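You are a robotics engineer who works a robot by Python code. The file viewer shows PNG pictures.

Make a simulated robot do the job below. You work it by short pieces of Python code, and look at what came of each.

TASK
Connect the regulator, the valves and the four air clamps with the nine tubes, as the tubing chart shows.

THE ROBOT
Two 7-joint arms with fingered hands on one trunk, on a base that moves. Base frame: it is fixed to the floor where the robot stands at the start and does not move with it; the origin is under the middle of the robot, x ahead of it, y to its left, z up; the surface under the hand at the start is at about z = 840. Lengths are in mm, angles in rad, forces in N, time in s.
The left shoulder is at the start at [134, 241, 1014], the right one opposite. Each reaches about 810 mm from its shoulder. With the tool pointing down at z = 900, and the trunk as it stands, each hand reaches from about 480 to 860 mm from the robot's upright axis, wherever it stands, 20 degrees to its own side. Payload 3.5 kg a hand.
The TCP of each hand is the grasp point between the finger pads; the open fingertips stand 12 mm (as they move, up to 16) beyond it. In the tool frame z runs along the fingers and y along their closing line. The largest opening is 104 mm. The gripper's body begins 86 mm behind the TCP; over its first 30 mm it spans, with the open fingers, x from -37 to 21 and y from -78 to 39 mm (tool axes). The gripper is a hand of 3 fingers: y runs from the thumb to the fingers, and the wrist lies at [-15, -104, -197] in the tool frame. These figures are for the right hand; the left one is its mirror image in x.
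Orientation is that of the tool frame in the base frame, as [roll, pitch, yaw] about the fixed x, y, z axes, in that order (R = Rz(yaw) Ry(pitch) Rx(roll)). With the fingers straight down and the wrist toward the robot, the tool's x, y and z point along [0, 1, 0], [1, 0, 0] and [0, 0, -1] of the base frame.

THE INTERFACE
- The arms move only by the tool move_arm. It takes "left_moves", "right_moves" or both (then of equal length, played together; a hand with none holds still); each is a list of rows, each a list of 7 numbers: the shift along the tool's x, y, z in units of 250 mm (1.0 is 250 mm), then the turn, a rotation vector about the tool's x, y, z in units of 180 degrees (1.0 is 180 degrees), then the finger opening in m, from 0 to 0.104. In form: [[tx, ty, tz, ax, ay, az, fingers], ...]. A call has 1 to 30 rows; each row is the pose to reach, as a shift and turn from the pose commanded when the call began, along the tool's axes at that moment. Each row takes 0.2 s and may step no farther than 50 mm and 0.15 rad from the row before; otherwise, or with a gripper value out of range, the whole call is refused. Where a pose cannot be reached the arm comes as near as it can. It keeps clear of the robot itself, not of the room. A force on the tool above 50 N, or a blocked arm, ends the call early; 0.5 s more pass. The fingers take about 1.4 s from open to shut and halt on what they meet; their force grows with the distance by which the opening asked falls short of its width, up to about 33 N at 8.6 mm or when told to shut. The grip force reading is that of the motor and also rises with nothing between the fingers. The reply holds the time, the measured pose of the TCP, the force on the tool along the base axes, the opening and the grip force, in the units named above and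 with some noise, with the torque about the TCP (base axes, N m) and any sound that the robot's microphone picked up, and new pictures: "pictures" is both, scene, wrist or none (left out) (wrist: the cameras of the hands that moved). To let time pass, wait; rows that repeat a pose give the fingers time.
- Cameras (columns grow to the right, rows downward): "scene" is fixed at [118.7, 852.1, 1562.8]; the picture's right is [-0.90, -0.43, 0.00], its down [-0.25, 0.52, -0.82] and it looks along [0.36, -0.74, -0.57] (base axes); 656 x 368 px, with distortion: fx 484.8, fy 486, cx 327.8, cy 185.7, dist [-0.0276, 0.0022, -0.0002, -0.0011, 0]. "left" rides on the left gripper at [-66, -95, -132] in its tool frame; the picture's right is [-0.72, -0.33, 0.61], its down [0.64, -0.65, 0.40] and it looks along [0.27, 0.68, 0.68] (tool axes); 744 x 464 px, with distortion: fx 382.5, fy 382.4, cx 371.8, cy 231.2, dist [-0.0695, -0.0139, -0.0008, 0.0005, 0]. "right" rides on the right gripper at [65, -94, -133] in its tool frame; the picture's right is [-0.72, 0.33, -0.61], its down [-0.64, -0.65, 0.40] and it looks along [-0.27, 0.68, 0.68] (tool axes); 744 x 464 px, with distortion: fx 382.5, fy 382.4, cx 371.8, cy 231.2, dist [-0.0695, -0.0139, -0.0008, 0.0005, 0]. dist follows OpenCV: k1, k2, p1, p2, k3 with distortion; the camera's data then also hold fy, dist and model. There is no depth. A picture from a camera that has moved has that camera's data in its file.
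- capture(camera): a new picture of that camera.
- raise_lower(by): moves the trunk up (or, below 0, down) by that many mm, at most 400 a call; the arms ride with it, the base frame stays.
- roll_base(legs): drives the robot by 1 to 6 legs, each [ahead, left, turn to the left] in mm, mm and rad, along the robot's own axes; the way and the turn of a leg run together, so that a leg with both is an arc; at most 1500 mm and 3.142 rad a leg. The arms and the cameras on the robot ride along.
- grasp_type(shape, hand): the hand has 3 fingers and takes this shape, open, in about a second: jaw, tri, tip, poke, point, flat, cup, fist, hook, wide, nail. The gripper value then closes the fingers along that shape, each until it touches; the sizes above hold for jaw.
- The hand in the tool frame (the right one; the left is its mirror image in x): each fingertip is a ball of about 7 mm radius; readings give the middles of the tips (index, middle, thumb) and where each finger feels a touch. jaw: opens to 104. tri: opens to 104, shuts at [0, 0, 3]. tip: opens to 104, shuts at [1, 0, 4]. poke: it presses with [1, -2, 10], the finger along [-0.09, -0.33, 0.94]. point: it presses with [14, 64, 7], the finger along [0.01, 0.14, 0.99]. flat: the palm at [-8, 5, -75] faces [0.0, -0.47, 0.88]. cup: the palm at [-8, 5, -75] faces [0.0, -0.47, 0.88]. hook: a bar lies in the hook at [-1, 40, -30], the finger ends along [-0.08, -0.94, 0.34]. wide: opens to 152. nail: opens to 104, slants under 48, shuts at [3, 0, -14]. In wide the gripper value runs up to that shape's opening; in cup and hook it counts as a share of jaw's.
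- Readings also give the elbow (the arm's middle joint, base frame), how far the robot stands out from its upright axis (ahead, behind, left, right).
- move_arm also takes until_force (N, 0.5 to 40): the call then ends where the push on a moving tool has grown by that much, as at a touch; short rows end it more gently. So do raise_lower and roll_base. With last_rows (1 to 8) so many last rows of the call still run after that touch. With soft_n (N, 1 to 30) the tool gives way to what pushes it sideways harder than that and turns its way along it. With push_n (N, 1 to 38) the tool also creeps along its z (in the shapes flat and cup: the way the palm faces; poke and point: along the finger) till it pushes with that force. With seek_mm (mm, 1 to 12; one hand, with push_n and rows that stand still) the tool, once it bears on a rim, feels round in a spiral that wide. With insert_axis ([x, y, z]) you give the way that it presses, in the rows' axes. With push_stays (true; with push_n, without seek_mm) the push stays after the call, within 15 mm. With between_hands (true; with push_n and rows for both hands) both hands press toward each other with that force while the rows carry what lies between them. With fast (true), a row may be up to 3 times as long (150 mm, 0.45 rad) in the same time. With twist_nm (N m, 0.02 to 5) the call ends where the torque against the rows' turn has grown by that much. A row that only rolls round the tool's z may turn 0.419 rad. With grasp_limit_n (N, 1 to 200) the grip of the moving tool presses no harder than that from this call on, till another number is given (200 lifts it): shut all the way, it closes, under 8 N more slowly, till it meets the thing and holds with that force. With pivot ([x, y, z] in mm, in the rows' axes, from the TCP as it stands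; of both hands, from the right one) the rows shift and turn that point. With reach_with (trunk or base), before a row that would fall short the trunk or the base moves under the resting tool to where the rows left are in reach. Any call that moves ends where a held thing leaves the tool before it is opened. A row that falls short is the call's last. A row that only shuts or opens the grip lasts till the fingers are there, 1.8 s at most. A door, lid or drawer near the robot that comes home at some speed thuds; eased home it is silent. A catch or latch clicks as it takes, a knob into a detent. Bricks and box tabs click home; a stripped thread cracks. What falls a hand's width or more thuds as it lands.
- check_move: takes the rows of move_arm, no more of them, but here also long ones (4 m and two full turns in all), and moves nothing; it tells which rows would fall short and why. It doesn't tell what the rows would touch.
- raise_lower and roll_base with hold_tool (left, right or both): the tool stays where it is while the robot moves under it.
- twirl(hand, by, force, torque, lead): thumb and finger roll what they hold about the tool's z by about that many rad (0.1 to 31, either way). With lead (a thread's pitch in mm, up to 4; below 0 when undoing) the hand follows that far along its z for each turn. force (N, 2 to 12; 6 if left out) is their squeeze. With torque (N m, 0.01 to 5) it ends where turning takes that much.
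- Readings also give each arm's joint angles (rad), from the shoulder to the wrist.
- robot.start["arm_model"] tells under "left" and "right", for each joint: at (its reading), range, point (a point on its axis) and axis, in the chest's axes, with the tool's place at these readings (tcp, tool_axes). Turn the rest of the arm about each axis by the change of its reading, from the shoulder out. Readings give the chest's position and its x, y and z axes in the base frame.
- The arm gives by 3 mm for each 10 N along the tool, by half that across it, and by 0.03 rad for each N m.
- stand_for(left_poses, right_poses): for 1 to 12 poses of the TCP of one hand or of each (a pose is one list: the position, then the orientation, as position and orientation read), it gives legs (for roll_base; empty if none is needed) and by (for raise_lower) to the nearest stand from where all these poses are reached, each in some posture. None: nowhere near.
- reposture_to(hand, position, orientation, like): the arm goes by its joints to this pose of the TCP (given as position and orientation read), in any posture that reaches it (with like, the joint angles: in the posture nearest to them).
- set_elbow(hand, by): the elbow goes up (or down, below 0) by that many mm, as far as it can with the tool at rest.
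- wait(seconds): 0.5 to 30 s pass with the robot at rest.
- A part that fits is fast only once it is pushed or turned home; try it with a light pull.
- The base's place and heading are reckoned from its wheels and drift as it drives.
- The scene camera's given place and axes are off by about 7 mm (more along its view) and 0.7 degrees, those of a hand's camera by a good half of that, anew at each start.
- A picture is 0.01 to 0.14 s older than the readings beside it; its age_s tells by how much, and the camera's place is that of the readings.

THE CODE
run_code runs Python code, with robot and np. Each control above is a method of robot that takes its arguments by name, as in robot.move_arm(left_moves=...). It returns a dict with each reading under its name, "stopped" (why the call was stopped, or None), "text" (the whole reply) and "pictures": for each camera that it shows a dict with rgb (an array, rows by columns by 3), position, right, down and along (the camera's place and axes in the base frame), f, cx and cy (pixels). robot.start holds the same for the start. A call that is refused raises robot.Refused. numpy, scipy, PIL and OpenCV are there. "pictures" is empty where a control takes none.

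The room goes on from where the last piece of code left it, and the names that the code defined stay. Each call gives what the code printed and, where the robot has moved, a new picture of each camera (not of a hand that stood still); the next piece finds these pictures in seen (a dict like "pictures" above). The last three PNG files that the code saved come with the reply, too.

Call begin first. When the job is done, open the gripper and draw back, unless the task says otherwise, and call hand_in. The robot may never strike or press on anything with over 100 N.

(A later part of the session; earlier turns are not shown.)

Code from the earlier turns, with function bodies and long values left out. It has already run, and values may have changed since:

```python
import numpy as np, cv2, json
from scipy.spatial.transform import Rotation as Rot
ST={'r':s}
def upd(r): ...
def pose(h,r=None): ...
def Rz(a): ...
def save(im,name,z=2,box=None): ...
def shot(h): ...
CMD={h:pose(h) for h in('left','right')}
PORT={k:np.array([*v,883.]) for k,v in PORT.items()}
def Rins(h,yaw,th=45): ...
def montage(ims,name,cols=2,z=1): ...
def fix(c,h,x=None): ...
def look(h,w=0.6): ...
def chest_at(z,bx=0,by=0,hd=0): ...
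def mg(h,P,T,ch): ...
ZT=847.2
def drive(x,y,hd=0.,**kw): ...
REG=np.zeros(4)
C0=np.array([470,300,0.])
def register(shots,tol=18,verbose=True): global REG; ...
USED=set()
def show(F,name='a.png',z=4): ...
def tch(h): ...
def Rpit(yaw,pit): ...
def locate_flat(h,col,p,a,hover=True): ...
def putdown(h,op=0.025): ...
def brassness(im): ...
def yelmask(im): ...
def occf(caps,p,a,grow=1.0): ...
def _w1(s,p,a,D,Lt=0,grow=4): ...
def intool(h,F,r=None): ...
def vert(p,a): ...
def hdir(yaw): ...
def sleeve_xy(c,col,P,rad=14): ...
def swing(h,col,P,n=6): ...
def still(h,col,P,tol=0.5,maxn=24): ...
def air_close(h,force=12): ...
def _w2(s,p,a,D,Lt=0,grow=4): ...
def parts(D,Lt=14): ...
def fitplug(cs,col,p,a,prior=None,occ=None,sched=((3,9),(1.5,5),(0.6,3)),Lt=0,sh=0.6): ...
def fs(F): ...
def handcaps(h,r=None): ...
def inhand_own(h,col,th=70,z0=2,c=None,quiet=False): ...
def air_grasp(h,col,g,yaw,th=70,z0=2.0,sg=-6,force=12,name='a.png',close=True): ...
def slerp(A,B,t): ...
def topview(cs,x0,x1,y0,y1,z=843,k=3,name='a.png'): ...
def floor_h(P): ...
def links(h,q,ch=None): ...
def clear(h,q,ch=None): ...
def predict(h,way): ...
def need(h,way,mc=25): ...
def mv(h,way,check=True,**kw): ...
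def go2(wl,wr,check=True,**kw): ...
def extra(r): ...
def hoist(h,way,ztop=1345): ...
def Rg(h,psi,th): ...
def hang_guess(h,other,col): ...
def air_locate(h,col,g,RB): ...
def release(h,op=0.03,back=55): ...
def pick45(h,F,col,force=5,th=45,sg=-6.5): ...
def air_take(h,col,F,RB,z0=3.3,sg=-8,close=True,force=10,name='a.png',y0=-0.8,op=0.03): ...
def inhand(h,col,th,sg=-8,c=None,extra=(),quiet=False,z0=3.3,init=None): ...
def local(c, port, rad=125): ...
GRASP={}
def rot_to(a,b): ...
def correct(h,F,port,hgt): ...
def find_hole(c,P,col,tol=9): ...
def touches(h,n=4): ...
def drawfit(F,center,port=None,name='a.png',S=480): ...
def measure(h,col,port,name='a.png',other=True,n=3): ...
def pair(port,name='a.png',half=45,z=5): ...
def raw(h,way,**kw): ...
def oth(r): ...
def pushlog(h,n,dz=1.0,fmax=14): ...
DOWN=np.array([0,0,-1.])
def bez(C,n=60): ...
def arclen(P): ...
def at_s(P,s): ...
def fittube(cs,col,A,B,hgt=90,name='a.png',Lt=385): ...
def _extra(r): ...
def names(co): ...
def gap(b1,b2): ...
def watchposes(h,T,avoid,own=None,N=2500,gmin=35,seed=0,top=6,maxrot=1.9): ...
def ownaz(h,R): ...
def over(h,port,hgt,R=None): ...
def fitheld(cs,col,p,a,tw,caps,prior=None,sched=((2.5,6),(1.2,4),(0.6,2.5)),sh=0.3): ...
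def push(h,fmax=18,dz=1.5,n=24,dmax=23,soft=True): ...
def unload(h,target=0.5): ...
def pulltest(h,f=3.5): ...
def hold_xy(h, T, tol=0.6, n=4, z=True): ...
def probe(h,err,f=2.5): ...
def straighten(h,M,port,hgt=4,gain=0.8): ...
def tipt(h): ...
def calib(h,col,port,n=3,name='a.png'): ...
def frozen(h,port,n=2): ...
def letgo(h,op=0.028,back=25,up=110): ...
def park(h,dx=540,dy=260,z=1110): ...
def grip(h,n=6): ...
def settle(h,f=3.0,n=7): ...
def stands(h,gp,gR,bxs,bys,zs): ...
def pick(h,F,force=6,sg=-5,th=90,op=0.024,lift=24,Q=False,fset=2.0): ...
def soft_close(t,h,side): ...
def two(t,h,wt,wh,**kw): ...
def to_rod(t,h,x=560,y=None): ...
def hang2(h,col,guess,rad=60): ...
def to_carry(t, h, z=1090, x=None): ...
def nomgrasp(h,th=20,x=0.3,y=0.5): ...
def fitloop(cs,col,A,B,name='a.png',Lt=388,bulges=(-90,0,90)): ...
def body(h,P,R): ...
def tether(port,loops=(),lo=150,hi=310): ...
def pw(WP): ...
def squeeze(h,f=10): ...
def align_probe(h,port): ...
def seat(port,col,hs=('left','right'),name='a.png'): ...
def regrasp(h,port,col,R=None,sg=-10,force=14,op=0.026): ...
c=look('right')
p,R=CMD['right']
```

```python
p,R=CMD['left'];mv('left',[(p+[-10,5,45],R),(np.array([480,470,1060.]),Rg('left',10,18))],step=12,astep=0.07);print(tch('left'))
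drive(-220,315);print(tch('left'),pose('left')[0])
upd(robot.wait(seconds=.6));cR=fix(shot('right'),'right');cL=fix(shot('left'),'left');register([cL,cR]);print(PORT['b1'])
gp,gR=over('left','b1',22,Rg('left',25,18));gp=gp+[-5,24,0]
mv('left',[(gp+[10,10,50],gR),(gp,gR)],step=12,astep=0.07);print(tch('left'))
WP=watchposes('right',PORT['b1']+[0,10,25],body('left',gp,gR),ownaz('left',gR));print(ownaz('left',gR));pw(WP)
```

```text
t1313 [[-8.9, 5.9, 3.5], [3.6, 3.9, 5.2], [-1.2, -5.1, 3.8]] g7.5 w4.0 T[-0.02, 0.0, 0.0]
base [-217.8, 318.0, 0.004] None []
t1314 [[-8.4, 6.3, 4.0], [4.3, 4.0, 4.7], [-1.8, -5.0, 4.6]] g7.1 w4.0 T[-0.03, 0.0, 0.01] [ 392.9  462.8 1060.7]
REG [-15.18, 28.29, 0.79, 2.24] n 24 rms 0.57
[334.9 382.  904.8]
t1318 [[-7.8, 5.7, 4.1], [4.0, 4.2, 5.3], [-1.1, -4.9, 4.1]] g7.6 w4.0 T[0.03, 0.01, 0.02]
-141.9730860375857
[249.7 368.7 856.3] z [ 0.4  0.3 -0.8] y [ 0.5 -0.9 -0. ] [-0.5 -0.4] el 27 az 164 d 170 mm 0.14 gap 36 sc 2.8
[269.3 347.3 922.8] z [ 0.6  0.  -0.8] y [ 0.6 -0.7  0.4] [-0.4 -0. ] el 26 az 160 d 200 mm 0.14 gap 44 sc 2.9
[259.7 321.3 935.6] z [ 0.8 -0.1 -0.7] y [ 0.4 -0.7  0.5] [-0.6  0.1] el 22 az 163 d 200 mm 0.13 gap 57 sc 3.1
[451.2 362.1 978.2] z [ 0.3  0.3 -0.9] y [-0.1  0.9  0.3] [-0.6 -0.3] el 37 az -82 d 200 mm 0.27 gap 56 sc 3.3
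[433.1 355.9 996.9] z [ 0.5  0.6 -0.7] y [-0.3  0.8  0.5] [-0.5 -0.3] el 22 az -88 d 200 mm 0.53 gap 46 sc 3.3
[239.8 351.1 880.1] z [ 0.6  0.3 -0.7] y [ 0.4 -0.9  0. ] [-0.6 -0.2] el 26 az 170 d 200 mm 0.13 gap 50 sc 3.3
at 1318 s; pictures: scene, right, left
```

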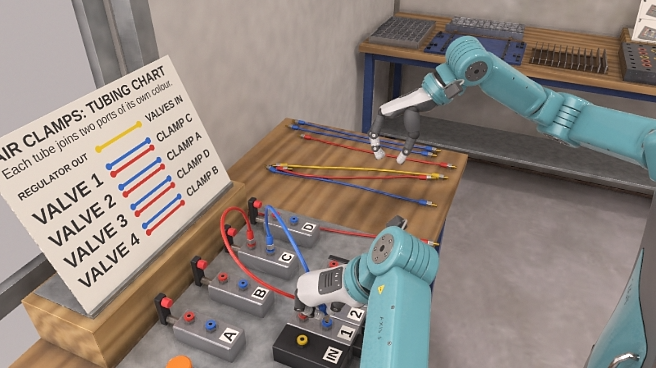

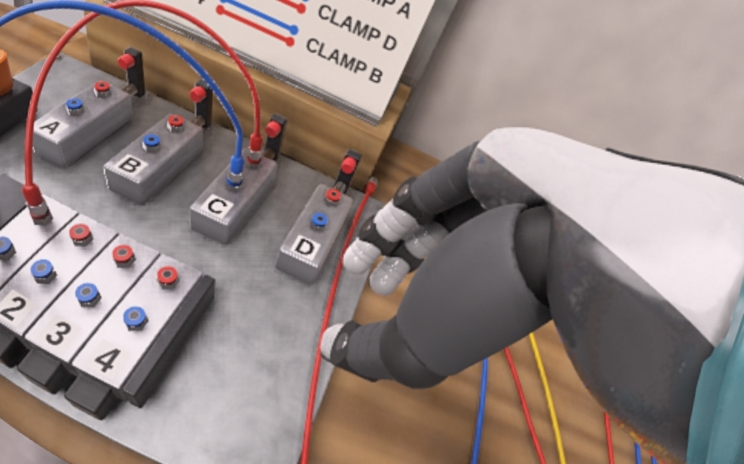

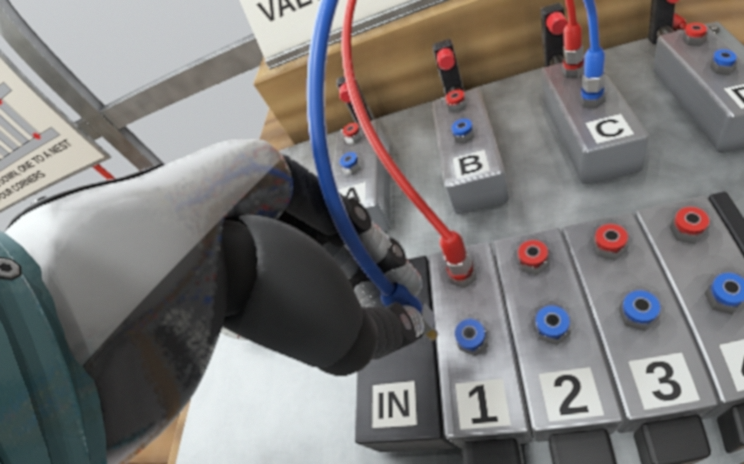

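```python
def Wi(P): return Rz(-REG[3])@(np.array([P[0],P[1],0.])-[REG[0],REG[1],0]-C0*[1,1,0])+C0*[1,1,0]
def floor_h(P):
    x,y=Wi(P)[:2]
    if x>675 and 90<y<600: return 940+max(0,x-700)*2.3
    if 280<x<=675 and 95<y<620: return 945
    if x>235 and -420<y<1500: return 852
    return 0
WP=watchposes('right',PORT['b1']+[0,10,25],body('left',gp,gR),ownaz('left',gR),ok=lambda P,R,b:P[1]<295 and P[2]>960);pw(WP)
w=WP[0];mv('right',[(w['P']+[0,-40,60],w['R']),(w['P'],w['R'])],step=25)
calib('left','b','b1')
```

```text
[411.3 285.6 980.2] z [ 0.1  0.7 -0.7] y [0.2 0.7 0.7] [-0.6 -0. ] el 20 az -96 d 260 mm 0.62 gap 98 sc 4.1
[394.3 272.3 991.8] z [-0.4  0.7 -0.6] y [0.8 0.6 0.2] [-0.4  0.2] el 35 az -88 d 300 mm 0.61 gap 103 sc 4.2
[409.7 290.2 978.2] z [-0.1  0.4 -0.9] y [0.6 0.8 0.3] [-0.5 -0. ] el 39 az -93 d 260 mm 0.63 gap 93 sc 4.2
[ 461.9  282.7 1038. ] z [ 0.3  0.3 -0.9] y [-0.1  0.9  0.3] [-0.6 -0.3] el 37 az -82 d 300 mm 0.45 gap 132 sc 4.3
[ 443.3  262.4 1016.7] z [ 0.2  0.3 -0.9] y [0.2 0.9 0.4] [-0.6 -0.2] el 34 az -88 d 300 mm 0.62 gap 135 sc 4.3
[ 432.7  294.3 1043.3] z [-0.   0.6 -0.8] y [0.2 0.8 0.6] [-0.7  0.1] el 37 az -85 d 300 mm 0.16 gap 108 sc 4.3
tip-port [-8.8 16.9 22.1] tilt [ -6.8 -11.2] cost 24 off [0.9, 0.7] b [0.43, 0.53] [5, 5] tool [-1.8 -0.6 12.2] [ 10.4 -10.8  55.3]
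tip-port [-8.8 16.9 22.4] tilt [ -6.5 -10.4] cost 22 off [0.8, 0.6] b [0.41, 0.53] [5, 5] tool [-2.1 -0.9 12. ] [ 11.1 -10.2  55.3]
tip-port [-8.8 16.9 22.1] tilt [ -6.7 -11.4] cost 24 off [0.9, 0.7] b [0.42, 0.53] [5, 5] tool [-1.7 -0.6 12.2] [ 10.4 -10.8  55.3]
frozen tip [ 2.7 -5.3 36.3] axis [ 10.4 -10.8  55.3] spread [0.1 0.  0.3 0.8 0.6 0. ]
at 1324 s; pictures: scene, right, a.png
```

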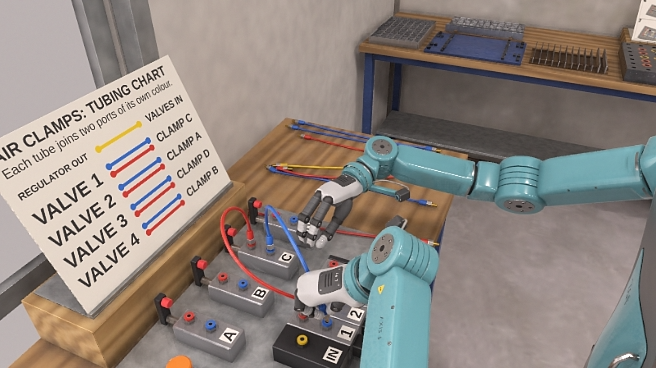

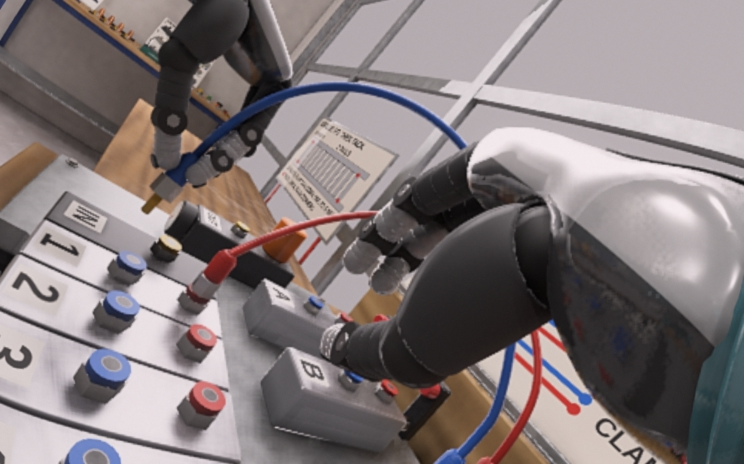

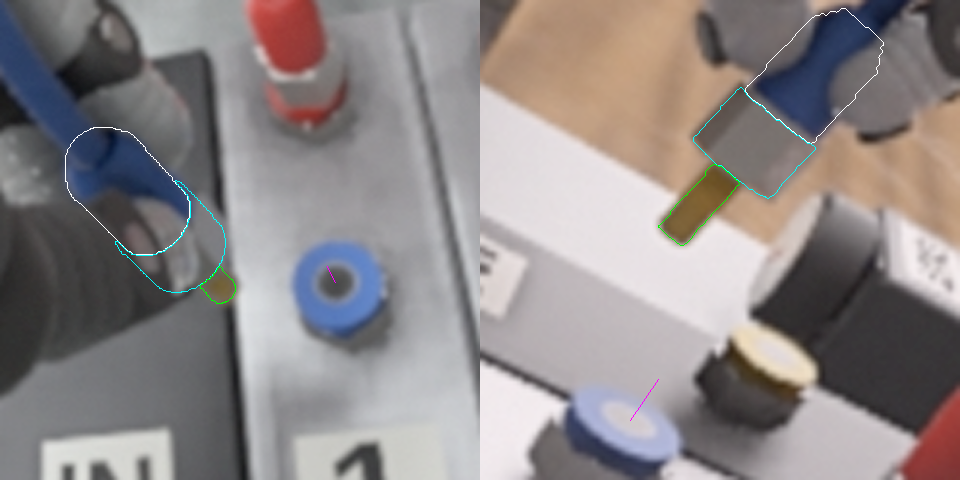

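```python
def upright(h,gain=1.0):
    P,R=pose(h);a=R@GRASP[h][1];a=DOWN+(a-DOWN)*gain;Q=rot_to(a/np.linalg.norm(a),DOWN);p,Rc=CMD[h];t=tipt(h);mv(h,(p+Rc@t-Q@Rc@t,Q@Rc),step=10,astep=0.05);upd(robot.wait(seconds=.5))
upright('left');calib('left','b','b1',name='b.png')
d=align_probe('left','b1');ok=False
if d>3.2:
    ok=push('left',dmax=20)
    if ok: pulltest('left')
pair('b1',half=30)
```

```text
tip-port [-7.3 17.9 23.3] tilt [-0.2 -0.5] cost 24 off [1.1, 0.8] b [0.41, 0.51] [5, 4] tool [-2.2 -1.3 13.8] [  9.9 -11.1  55.3]
tip-port [-7.2 17.9 23.2] tilt [ 0.  -0.8] cost 26 off [1.2, 0.8] b [0.4, 0.52] [5, 4] tool [-2.  -1.3 13.9] [  9.7 -10.9  55.4]
tip-port [-7.3 18.  23.2] tilt [-0.3 -0.7] cost 26 off [1.2, 0.7] b [0.4, 0.52] [5, 4] tool [-1.9 -1.2 13.9] [  9.8 -11.2  55.3]
frozen tip [ 2.2 -6.1 38.1] axis [  9.8 -11.1  55.3] spread [0.2 0.1 0.1 0.3 0.3 0.1]
frozen err [-7.2 17.9 23.2] tilt [-0.2 -0.7] ['b1', 'r2', 'b2', 'r3', 'b3']
frozen err [-1.3 -1.3  7.4] tilt [0.3 0.3] ['r2', 'b2', 'r3', 'b3']
frozen err [2.5 0.1 5.3] tilt [0.3 0.3] ['r2', 'b2', 'r3', 'b3']
xy residual [-0.4 -0.   0.5]
probe depth 7.3 [0.4 0.4] [-0.2, 0.5, 0.9] t1340 [[-7.7, 5.8, 4.6], [4.3, 4.0, 4.4], [-0.9, -5.2, 4.0]] g9.2 w2.3 T[0.02, 0.0, -0.02]
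d7.6 F[-0.5  0.5  2. ] w2.6  | d6.2 F[-1.3  2.1  3.3] w1.9  | d7.5 F[-0.5  2.1  4.7] w1.9  | d9.2 F[-0.6  1.4  2.9] w2.1  | d9.4 F[-0.7  1.2  4.5] w2.0  | d9.9 F[-0.8  1.7  5.5] w2.0  | d11.8 F[-0.7  1.9  6.7] w2.0  | d12.2 F[-0.8  1.9  8.4] w2.4  | d12.1 F[-1.   1.7 10.1] w2.4  | d13.3 F[-1.1  1.1 11.2] w2.4  | d14.7 F[-1.2  1.  10.7] w2.3  | d18.0 F[-1.1 -0.3 10.3] w1.8  | d18.9 F[-1.4 -0.2  8.9] w1.8  | d20.1 F[-2.2  0.2  8.8] w1.8 ['heard: snap'] | t1351 [[-9.1, 8.0, 3.3], [3.5, 1.9, 4.7], [-1.3, -2.6, 2.5]] g9.9 w1.8 T[-0.03, -0.02, 0.01]
pull [0.7, -2.93, -3.67] rise 0.0 True
at 1356 s; pictures: scene, left, b.png, a.png
```

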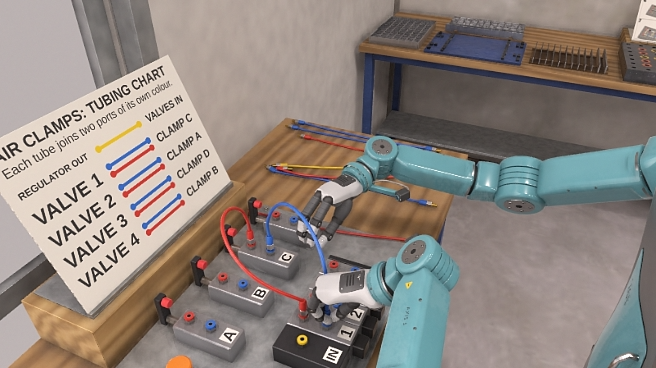

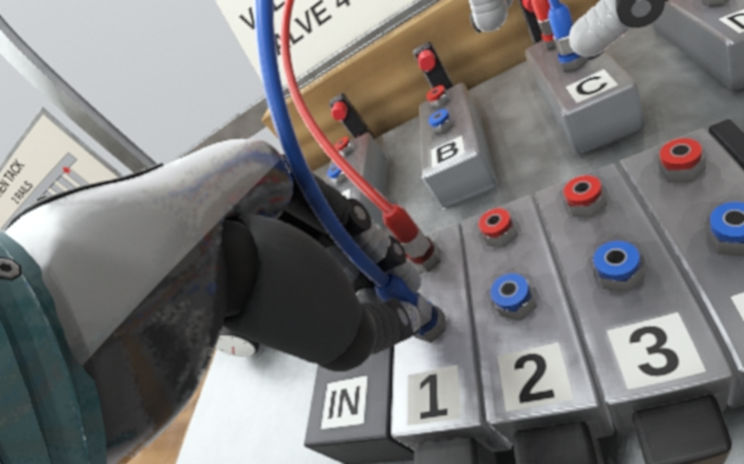

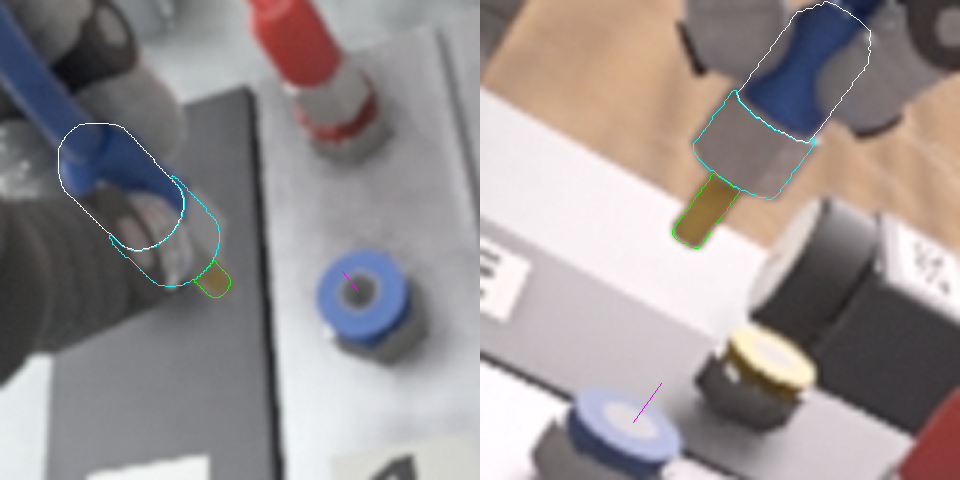

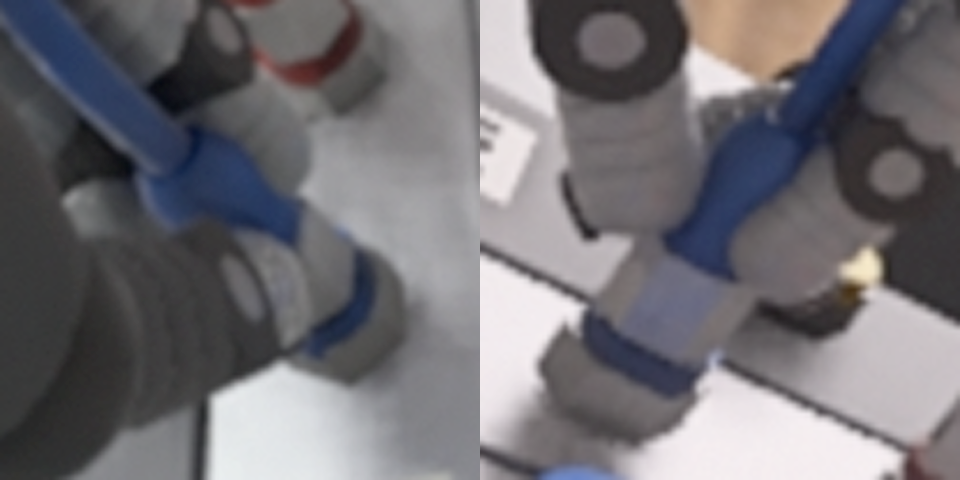

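```python
USED.add('b1')
p,R=CMD['right'];mv('right',[(p+[-10,-50,40],R),(np.array([400,120,1090.]),Rg('right',0,20))],step=25)
letgo('left',op=0.024)
p,R=CMD['left'];mv('left',[(np.array([330,560,1120.]),Rpit(-10,10))])
upd(robot.wait(seconds=1));save(shot('scene'),'a.png',2)
```

```text
t1363 left p[ 316.8  421.9 1032.8] F[-0.2 -0.3 -0.3] w25.5 g0.1 stop:None []
at 1366 s; pictures: scene, right, left, a.png
```

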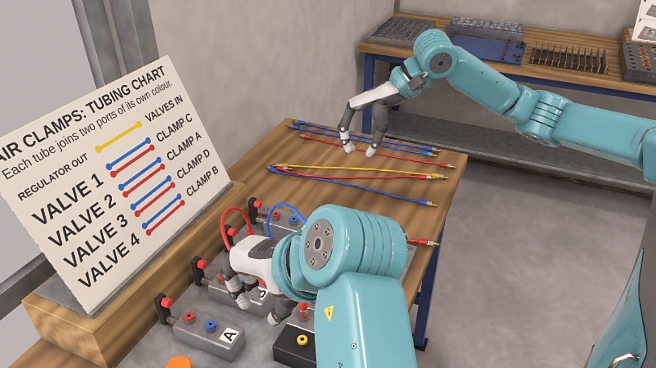

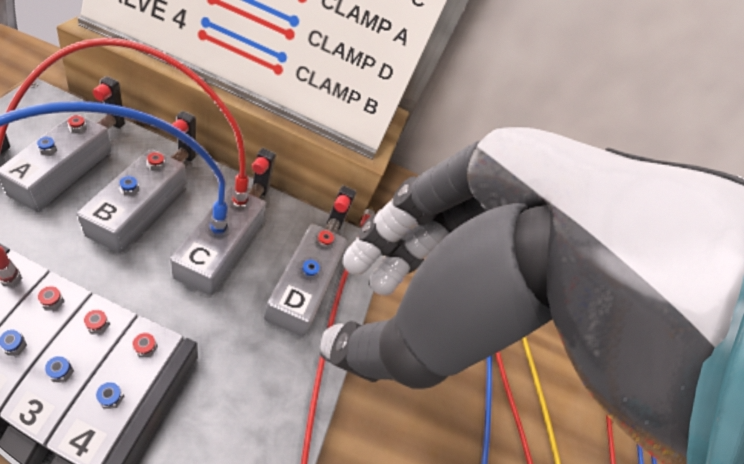

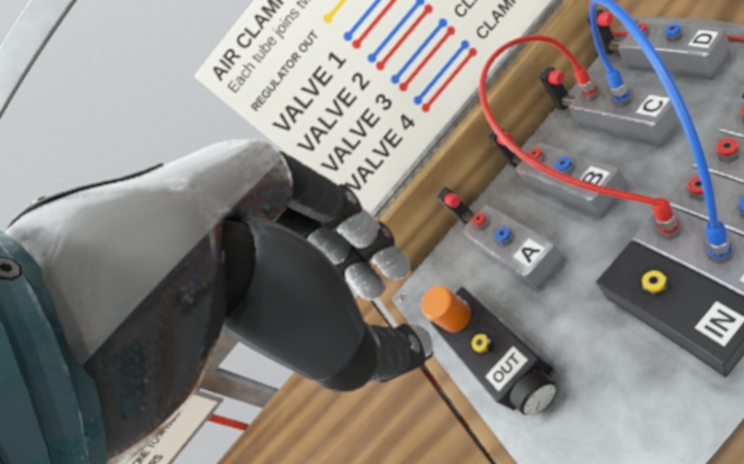

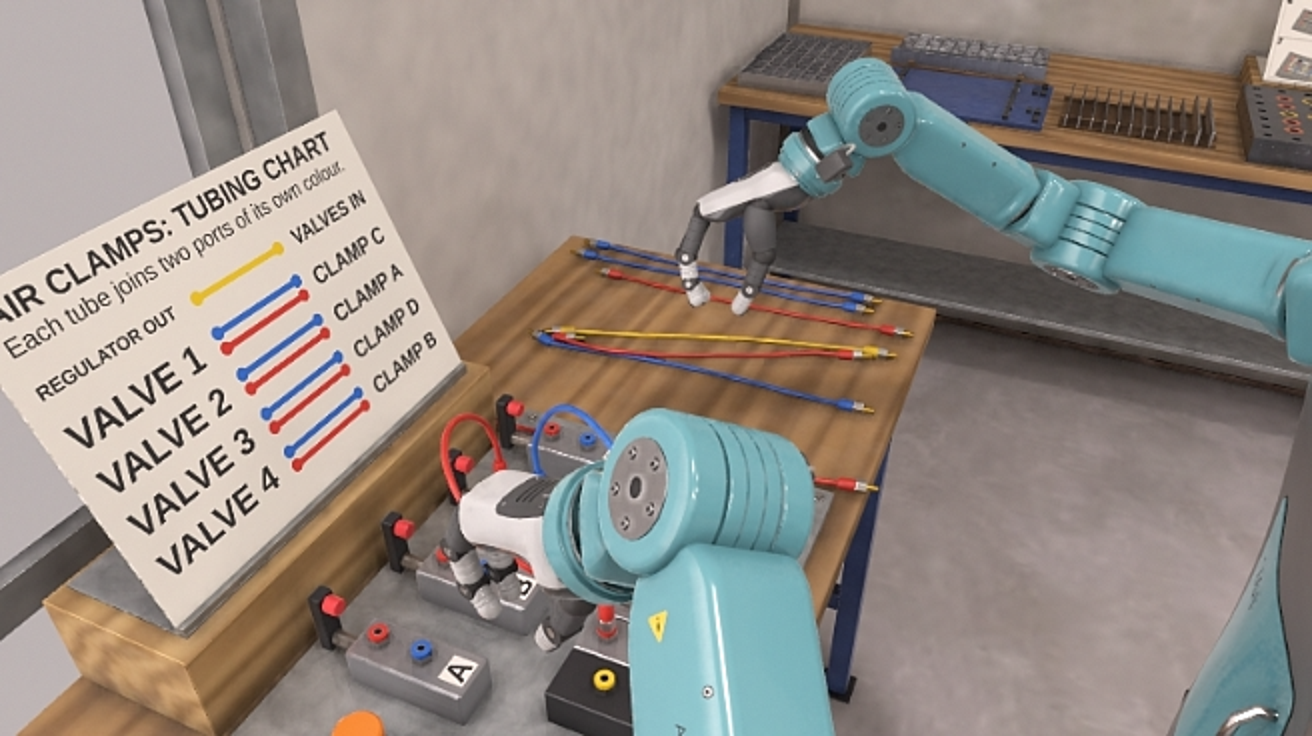

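```python
park('right',560,260,1130);park('left',520,260,1180)
drive(-210,380)
p0=np.array([258,44,ZT]);F=locate_flat('right','r',p0,hdir(-163));show(F)
```

```text
base [-210.9, 373.4, 0.005] None []
p[258.6  43.2 847.2] a[-55.2 -15.4  -0.1] cost 7.1 off[0.0] dr[0.3] b[0.67]
at 1372 s; pictures: scene, right, left, a.png
```

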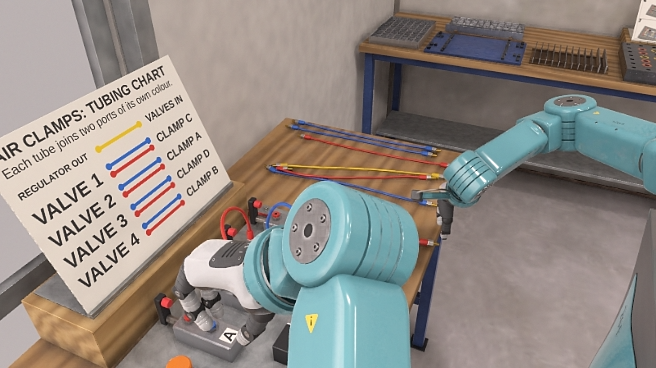

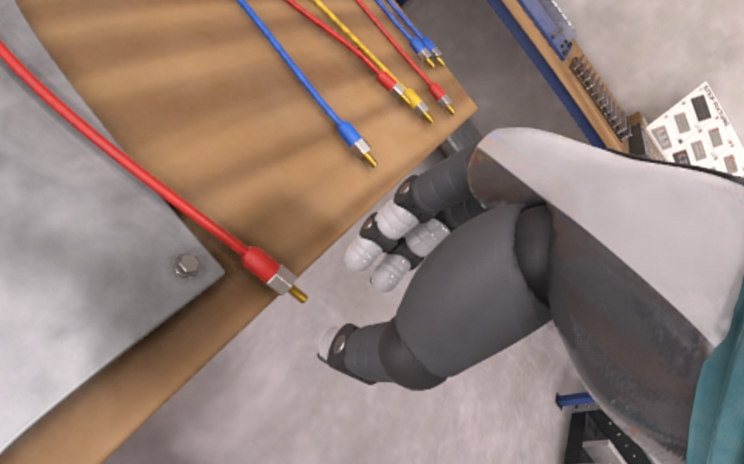

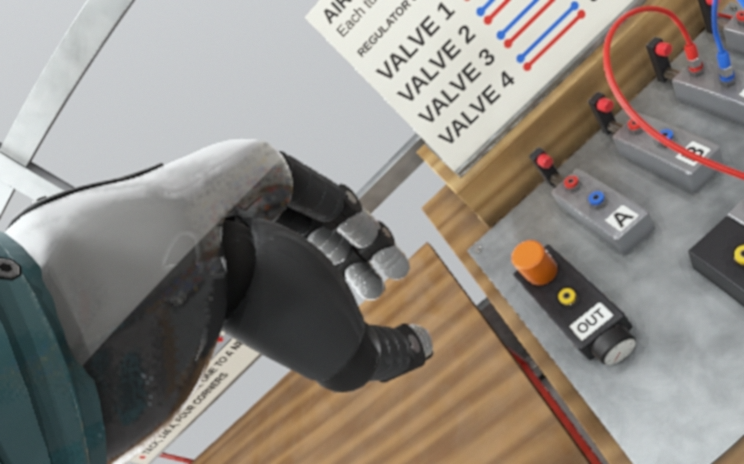

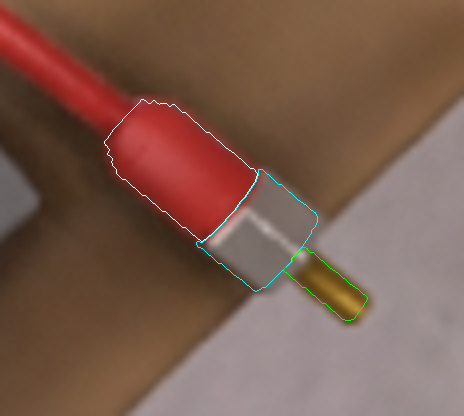

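```python
def pintest(h,angs=(25,0),name='a.png'):
    p,R=CMD[h];ims=[look(h)['rgb'][100:420,170:570]]
    for an in angs:
        mv(h,(p,Rz(an)@R),astep=0.06);ims.append(look(h)['rgb'][100:420,170:570])
    montage(ims,name,len(ims));print(tch(h))
pick('right',F)
p,R=CMD['right'];mv('right',(p+[15,-10,10],R),step=8);pintest('right',(30,))
```

```text
t1377 right p[264.2  46.  853. ] F[-0.1  0.7  1.2] w24.7 g0.0  [263.2  44.  850.8]
z 852.8 F 0.1 | z 852.8 F 0.3 | z 853.0 F 2.7 | [[10.6, 19.1, 12.2], [-12.5, 17.5, 12.5], [3.9, -21.9, 13.2]]
t1381 right p[264.4  45.6 852.9] F[0.3 0.6 1.9] w9.8 g5.8 stop
touch  [[9.2, 4.9, 3.1], [-8.0, 5.2, 3.6], [0.2, -8.6, 3.3]] tips [[9.5, 9.7, 3.4], [-8.6, 11.1, 4.6], [0.6, -13.8, 3.7]] w 7.7 6.8
t1389 [[8.9, 5.1, 3.8], [-7.6, 4.3, 4.0], [0.4, -8.0, 3.4]] g6.0 w7.6 T[-0.01, -0.01, 0.01]
at 1389 s; pictures: scene, right, a.png
```

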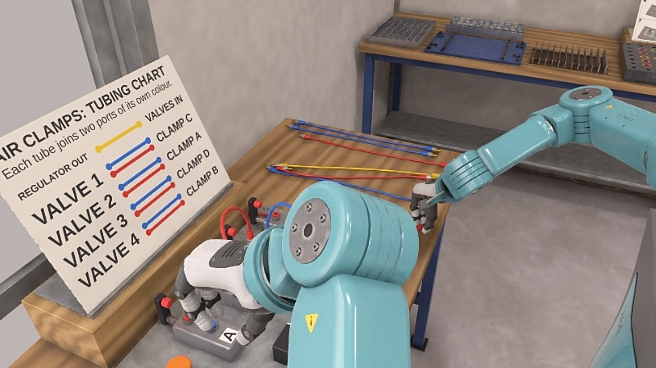

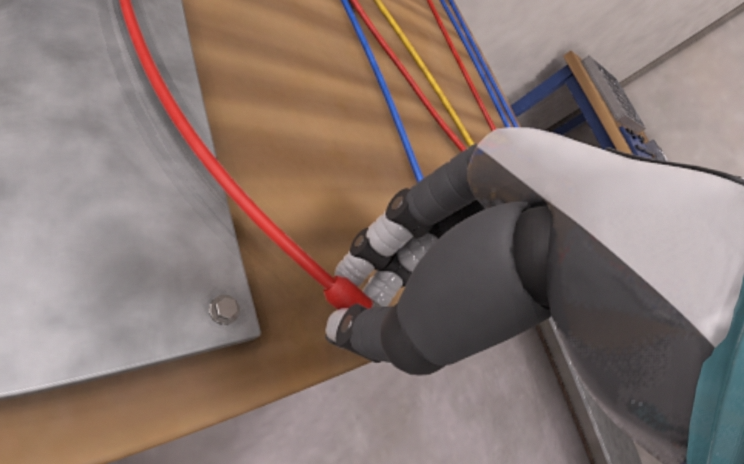

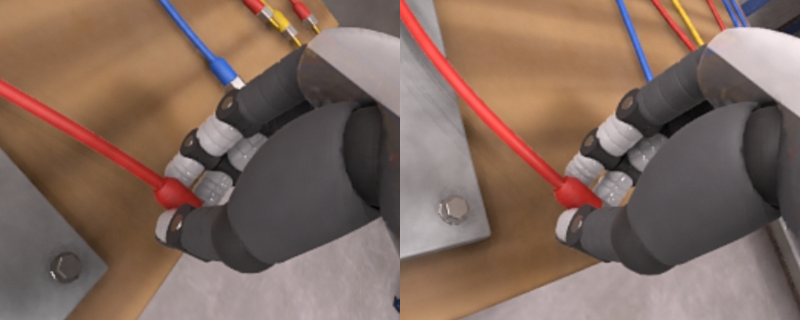

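```python
pintest('right',(20,40));c=fix(shot('right'),'right');topview([c],230,480,-80,160,z=880,k=3,name='b.png')
```

```text
t1394 [[9.0, 5.8, 3.6], [-8.0, 6.2, 4.0], [-0.5, -8.8, 3.2]] g6.4 w8.2 T[-0.02, -0.02, -0.05]
at 1394 s; pictures: scene, right, a.png, b.png
```

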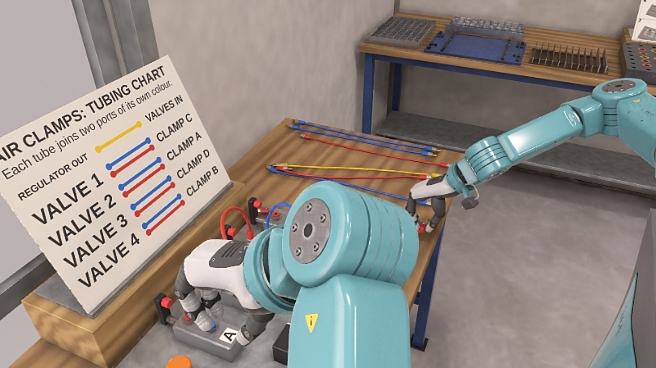

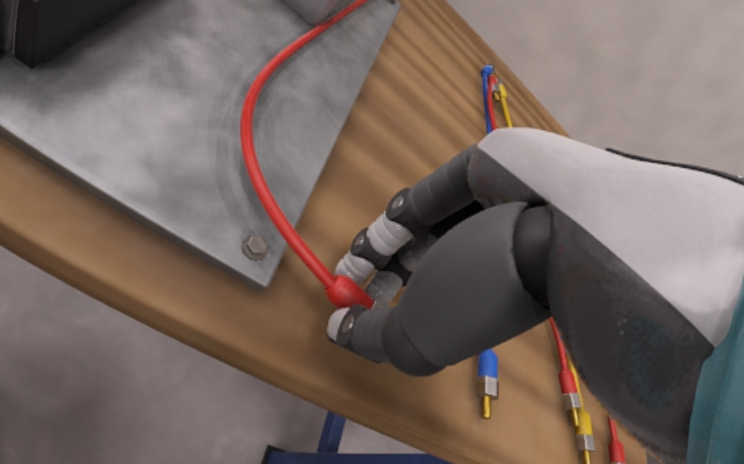

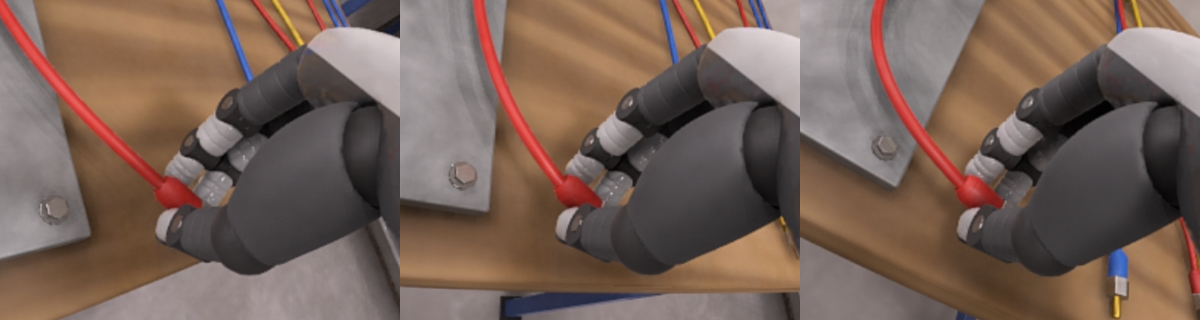

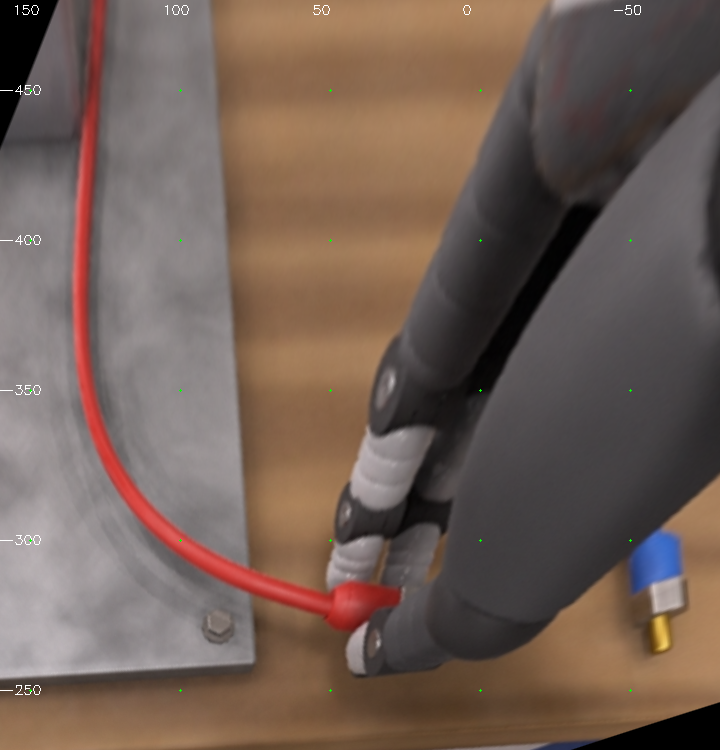

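```python
def Ralign(h,az,beta,gam,lag=0):
    m=1 if h=='right' else -1;b=np.radians(beta-lag);t=hdir(az)*np.cos(b)+DOWN*np.sin(b);z=DOWN*np.cos(b)-hdir(az)*np.sin(b);x=t*m
    return Rot.from_rotvec(-t*np.radians(gam)*m).as_matrix()@np.array([x,np.cross(z,x),z]).T
pinP=lambda f:np.array([650,70,850])+(np.array([560,0,850])-np.array([650,70,850]))*f
for by in(100,250):
  ch=chest_at(1195,-100,by);print('base y',by)
  for beta,f,L in((15,0,405),(35,.3,410),(55,.6,412),(75,.9,415),(90,1,490)):
    P=pinP(f)-hdir(60)*L*np.cos(np.radians(beta))+[0,0,L*np.sin(np.radians(beta))]
    print(beta,P,[mg('right',P,Ralign('right',60,beta,gam),ch) for gam in(0,20,40,60,80,100,120)])
print(Ralign('right',60,90,80))
```

```text
base y 100
15 [ 454.4 -268.8  954.8] ['0.46', '0.41', '0.46', '0.54', '0.70', '0.57', '0.44']
35 [ 455.1 -241.9 1085.2] ['0.21', '0.18', '0.13', '0.28', '0.34', '0.56', '0.71']
55 [ 477.8 -176.7 1187.5] ['0.05', '0.13', '0.11', '0.26', '0.25', '0.30', '0.52']
75 [ 515.3  -86.  1250.9] ['  - ', '0.04', '0.14', '0.23', '0.46', '0.39', '0.50']
90 [ 560.   -0. 1340.] ['  - ', '  - ', '0.01', '0.40', '0.66', '0.79', '0.84']
base y 250
15 [ 454.4 -268.8  954.8] ['0.75', '0.72', '0.63', '0.72', '0.77', '0.70', '  - ']
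35 [ 455.1 -241.9 1085.2] ['0.30', '0.40', '0.46', '0.42', '0.56', '0.81', '0.93']
55 [ 477.8 -176.7 1187.5] ['0.11', '0.16', '0.32', '0.37', '0.37', '0.54', '0.86']
75 [ 515.3  -86.  1250.9] ['0.11', '0.10', '0.19', '0.49', '0.42', '0.48', '0.72']
90 [ 560.   -0. 1340.] ['  - ', '  - ', '0.29', '0.48', '0.74', '0.73', '0.91']
[[ 0.   0.6  0.8]
 [ 0.   0.8 -0.6]
 [-1.   0.  -0. ]]
at 1394 s; pictures: none, as the robot has not moved
```

```python
def gs(h):
    t=ST['r'].get(h+'_touch');return 'LOST' if not t else 'z '+str([None if x is None else x[2] for x in t])+' w%.1f'%ST['r'][h+'_width']
mv('right',[(np.array([330,-40,900.]),Ralign('right',65,5,0)),(np.array([400,-130,915.]),Ralign('right',58,10,5))],step=10,astep=0.05);print(gs('right'))
drive(-110,130,hold_tool='right');print(gs('right'),pose('right')[0],pose('left')[0])
mv('right',[(np.array([450,-250,960.]),Ralign('right',60,20,15))],step=10,astep=0.05);print(gs('right'))
mv('right',[(np.array([455,-245,1080.]),Ralign('right',60,42,48))],step=10,astep=0.05);print(gs('right'))
save(shot('scene'),'a.png',2)
```

```text
z [2.5, 3.8, 3.6] w7.9
base [-108.5, 141.8, 0.014] None []
z [3.7, 3.5, 2.8] w8.3 [ 401.9 -118.6  915.8] [ 413.1  406.  1181.7]
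z [3.7, 4.5, 4.2] w7.4
z [3.6, 3.2, 4.7] w7.3
at 1411 s; pictures: scene, right, left, a.png
```

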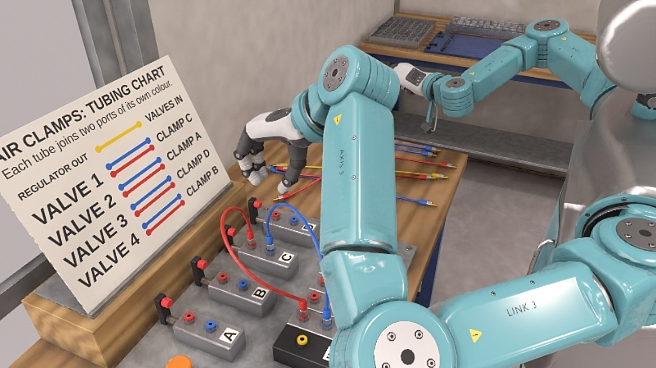

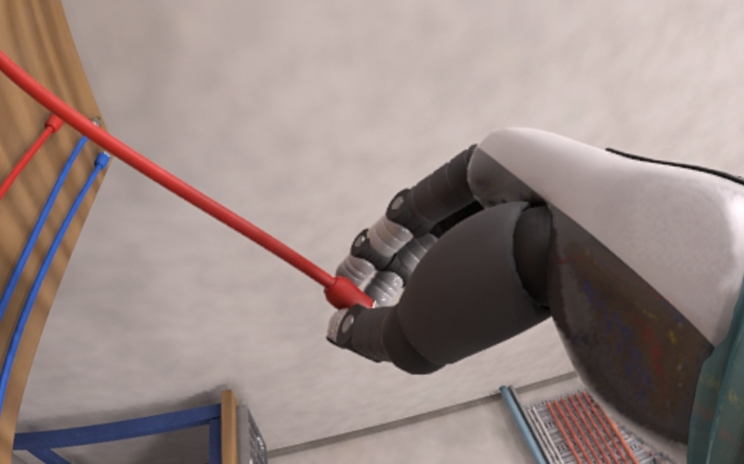

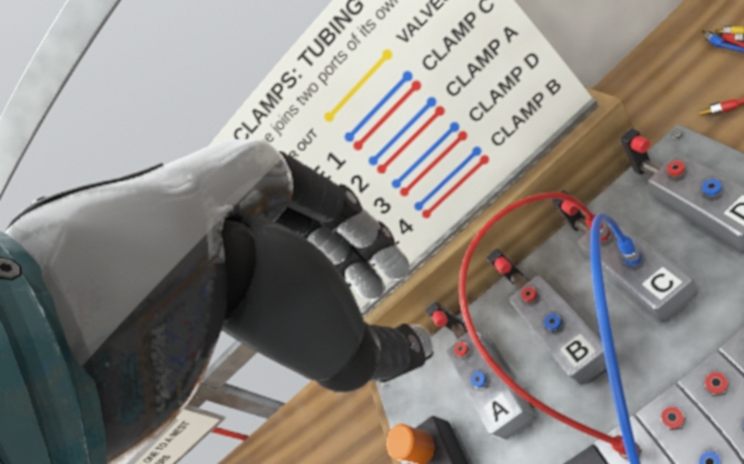

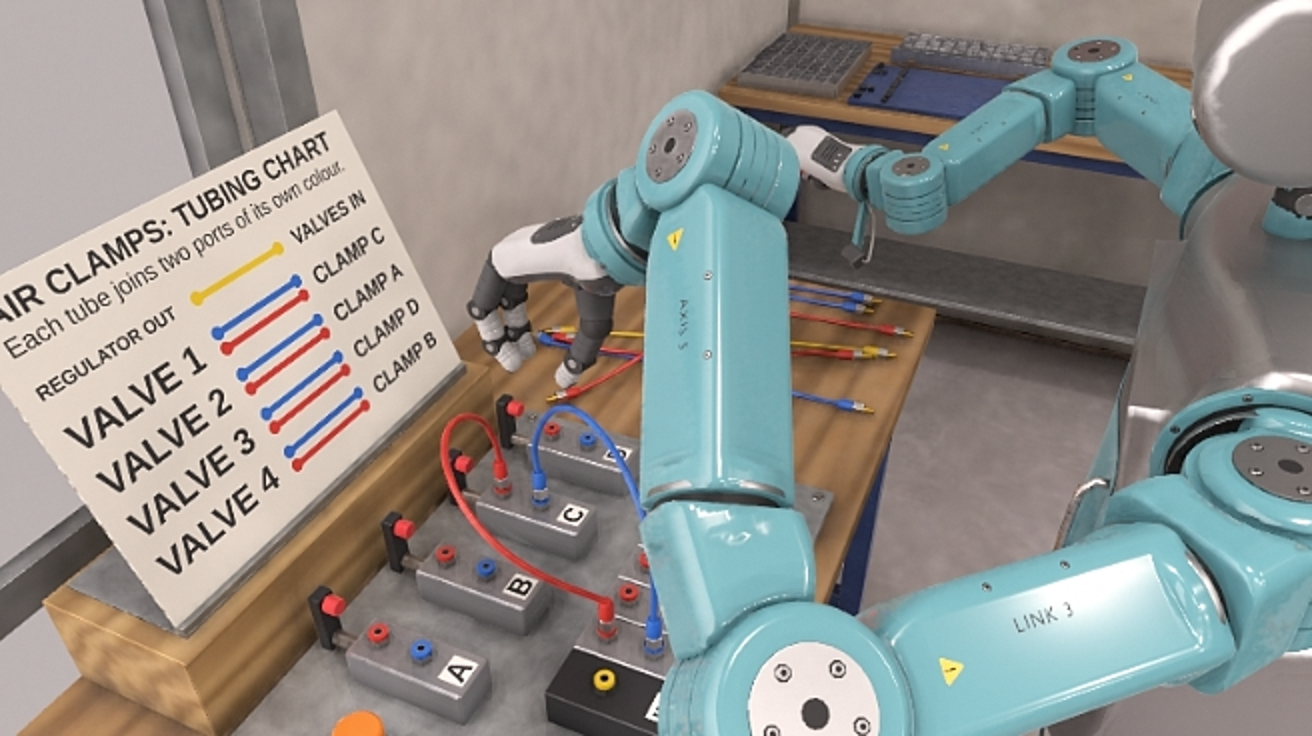

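```python
def liftoff(h,z0,z1):
    p,R=CMD[h];mv(h,([p[0],p[1],z0],R),step=6);upd(robot.wait(seconds=1))
    for z in(z0+9,z0+18,z0+27,z0+36): mv(h,([p[0],p[1],z],R),step=2.5);upd(robot.wait(seconds=.6))
    mv(h,([p[0],p[1],z1],R),step=5);print(gs(h))
for P,be,ga in(([480,-190,1180],60,76),([525,-100,1240],76,92),([560,-25,1258],88,100)):
    mv('right',(np.array(P,float),Ralign('right',60,be,ga)),step=10,astep=0.05);print(gs('right'))
liftoff('right',1275,1365)
mv('left',([470,190,1120],Rins('left',-85,45)))
P,R=pose('right');top=P+R@[15,-1,4];c,g=hang2('left','r',top-[0,0,400],50);g=g-[0,0,9];print(top,g)
```

```text
z [3.8, 4.6, 3.9] w7.3
z [4.7, 3.7, 4.4] w7.3
z [4.1, 3.5, 4.0] w7.3
z [4.0, 3.9, 3.1] w8.0
[ 564.5  -26.1 1351.7] [560.5 -29.  929.5]
at 1435 s; pictures: scene, right, left
```

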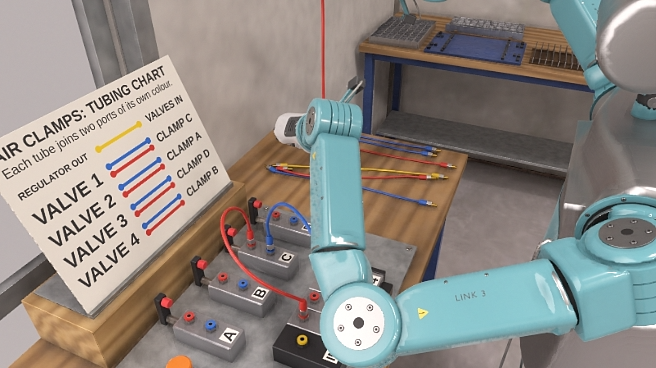

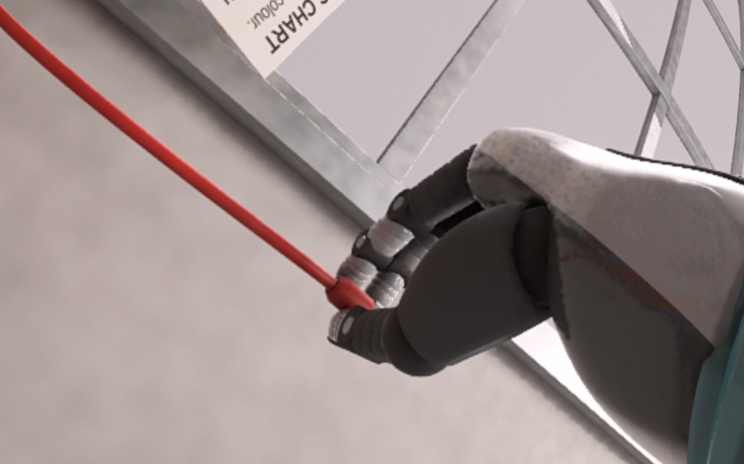

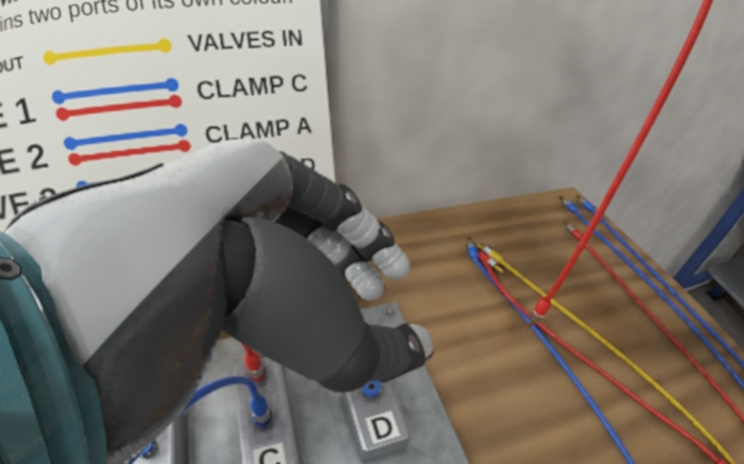

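```python
F=air_locate('left','r',g,-90)
F2=air_take('left','r',F,Rg('left',0,24),close=False);show(F2,'b.png');print(gs('right'))
```

```text
waited 4
hang [1.3, 1.3] p[561.4 -28.5 933.7] a[  0.2   0.2 -57.3] cost 14.4 off[0.5, 0.4] dr[ 0.1 -0. ] b[0.41, 0.51]
waited 6
3 views p[561.3 -28.6 934.2] a[ -0.1   1.  -57.3] cost 36.1 off[0.9, 0.2, 1.0] dr[ 0.1 -0.   0.4] b[0.4, 0.5, 0.21]
Traceback (most recent call last):
  File "code185", line 3, in <module>
    F2=air_take('left','r',F,Rg('left',0,24),close=False);show(F2,'b.png');print(gs('right'))
  File "code96", line 9, in air_take
    P,R=pose(h);mv(h,[(CMD[h][0]+ap(F['p'])-P,CMD[h][1])],step=10);fc=still(h,col,F['p']+[0,0,10])
                ~~^^^^^^^^^^^^^^^^^^^^^^^^^^^^^^^^^^^^^^^^^^^^^^^^
  File "code79", line 8, in mv
    try: need(h,way,45)
         ~~~~^^^^^^^^^^
  File "code78", line 31, in need
    if not t.startswith('every'): raise RuntimeError('unreachable: '+t[:330])
                                  ^^^^^^^^^^^^^^^^^^^^^^^^^^^^^^^^^^^^^^^^^^^
RuntimeError: unreachable: left hand would fall short: row 1 (row 1: joint 2 at its end (1 is at the shoulder); short by 20.0 mm and 0.0 rad; the last pose is in reach with the trunk moved by -50.0 mm; with reach_with the robot looks for a place from which the rows are in reach)
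left fingertips at the last pose, as now bent (base frame): [[583.0, -36.0, 9
at 1449 s; pictures: scene, left
```

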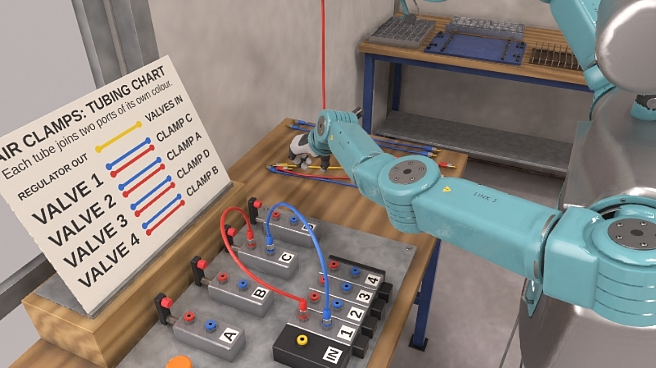

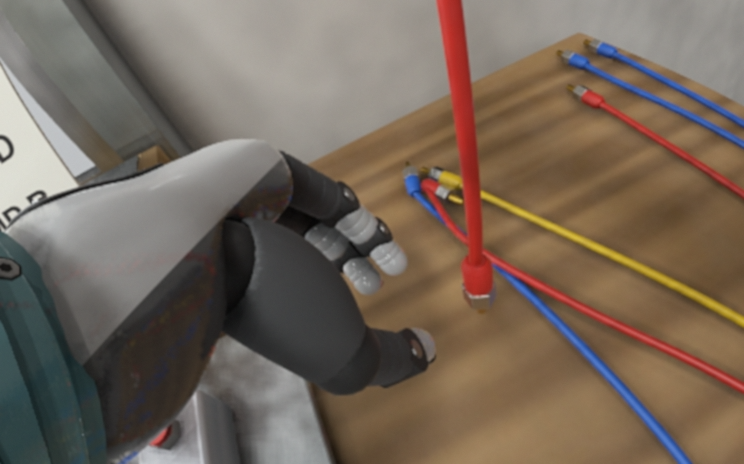

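```python
F2=air_take('left','r',F,Rg('left',-25,24),close=False);show(F2,'b.png');print(gs('right'))
```

```text
Traceback (most recent call last):
  File "code186", line 2, in <module>
    F2=air_take('left','r',F,Rg('left',-25,24),close=False);show(F2,'b.png');print(gs('right'))
  File "code96", line 7, in air_take
    mv(h,[(gp-n*75+[0,0,10],RB,op),(gp-n*40,RB)]);servo(h,gp-n*40,RB,1.5,1);c3=still(h,col,F['p']+[0,0,10])
    ~~^^^^^^^^^^^^^^^^^^^^^^^^^^^^^^^^^^^^^^^^^^^
  File "code79", line 8, in mv
    try: need(h,way,45)
         ~~~~^^^^^^^^^^
  File "code78", line 31, in need
    if not t.startswith('every'): raise RuntimeError('unreachable: '+t[:330])
                                  ^^^^^^^^^^^^^^^^^^^^^^^^^^^^^^^^^^^^^^^^^^^
RuntimeError: unreachable: left hand would fall short: row 1, 2 (row 1: the arm is stretched; short by 32.0 mm and 0.332 rad; the last pose is in reach with the trunk moved by -150.0 mm; with reach_with the robot looks for a place from which the rows are in reach)
left fingertips at the last pose, as now bent (base frame): [[596.0, -9.0, 944.0], [604.0, 5
at 1449 s; pictures: scene
```

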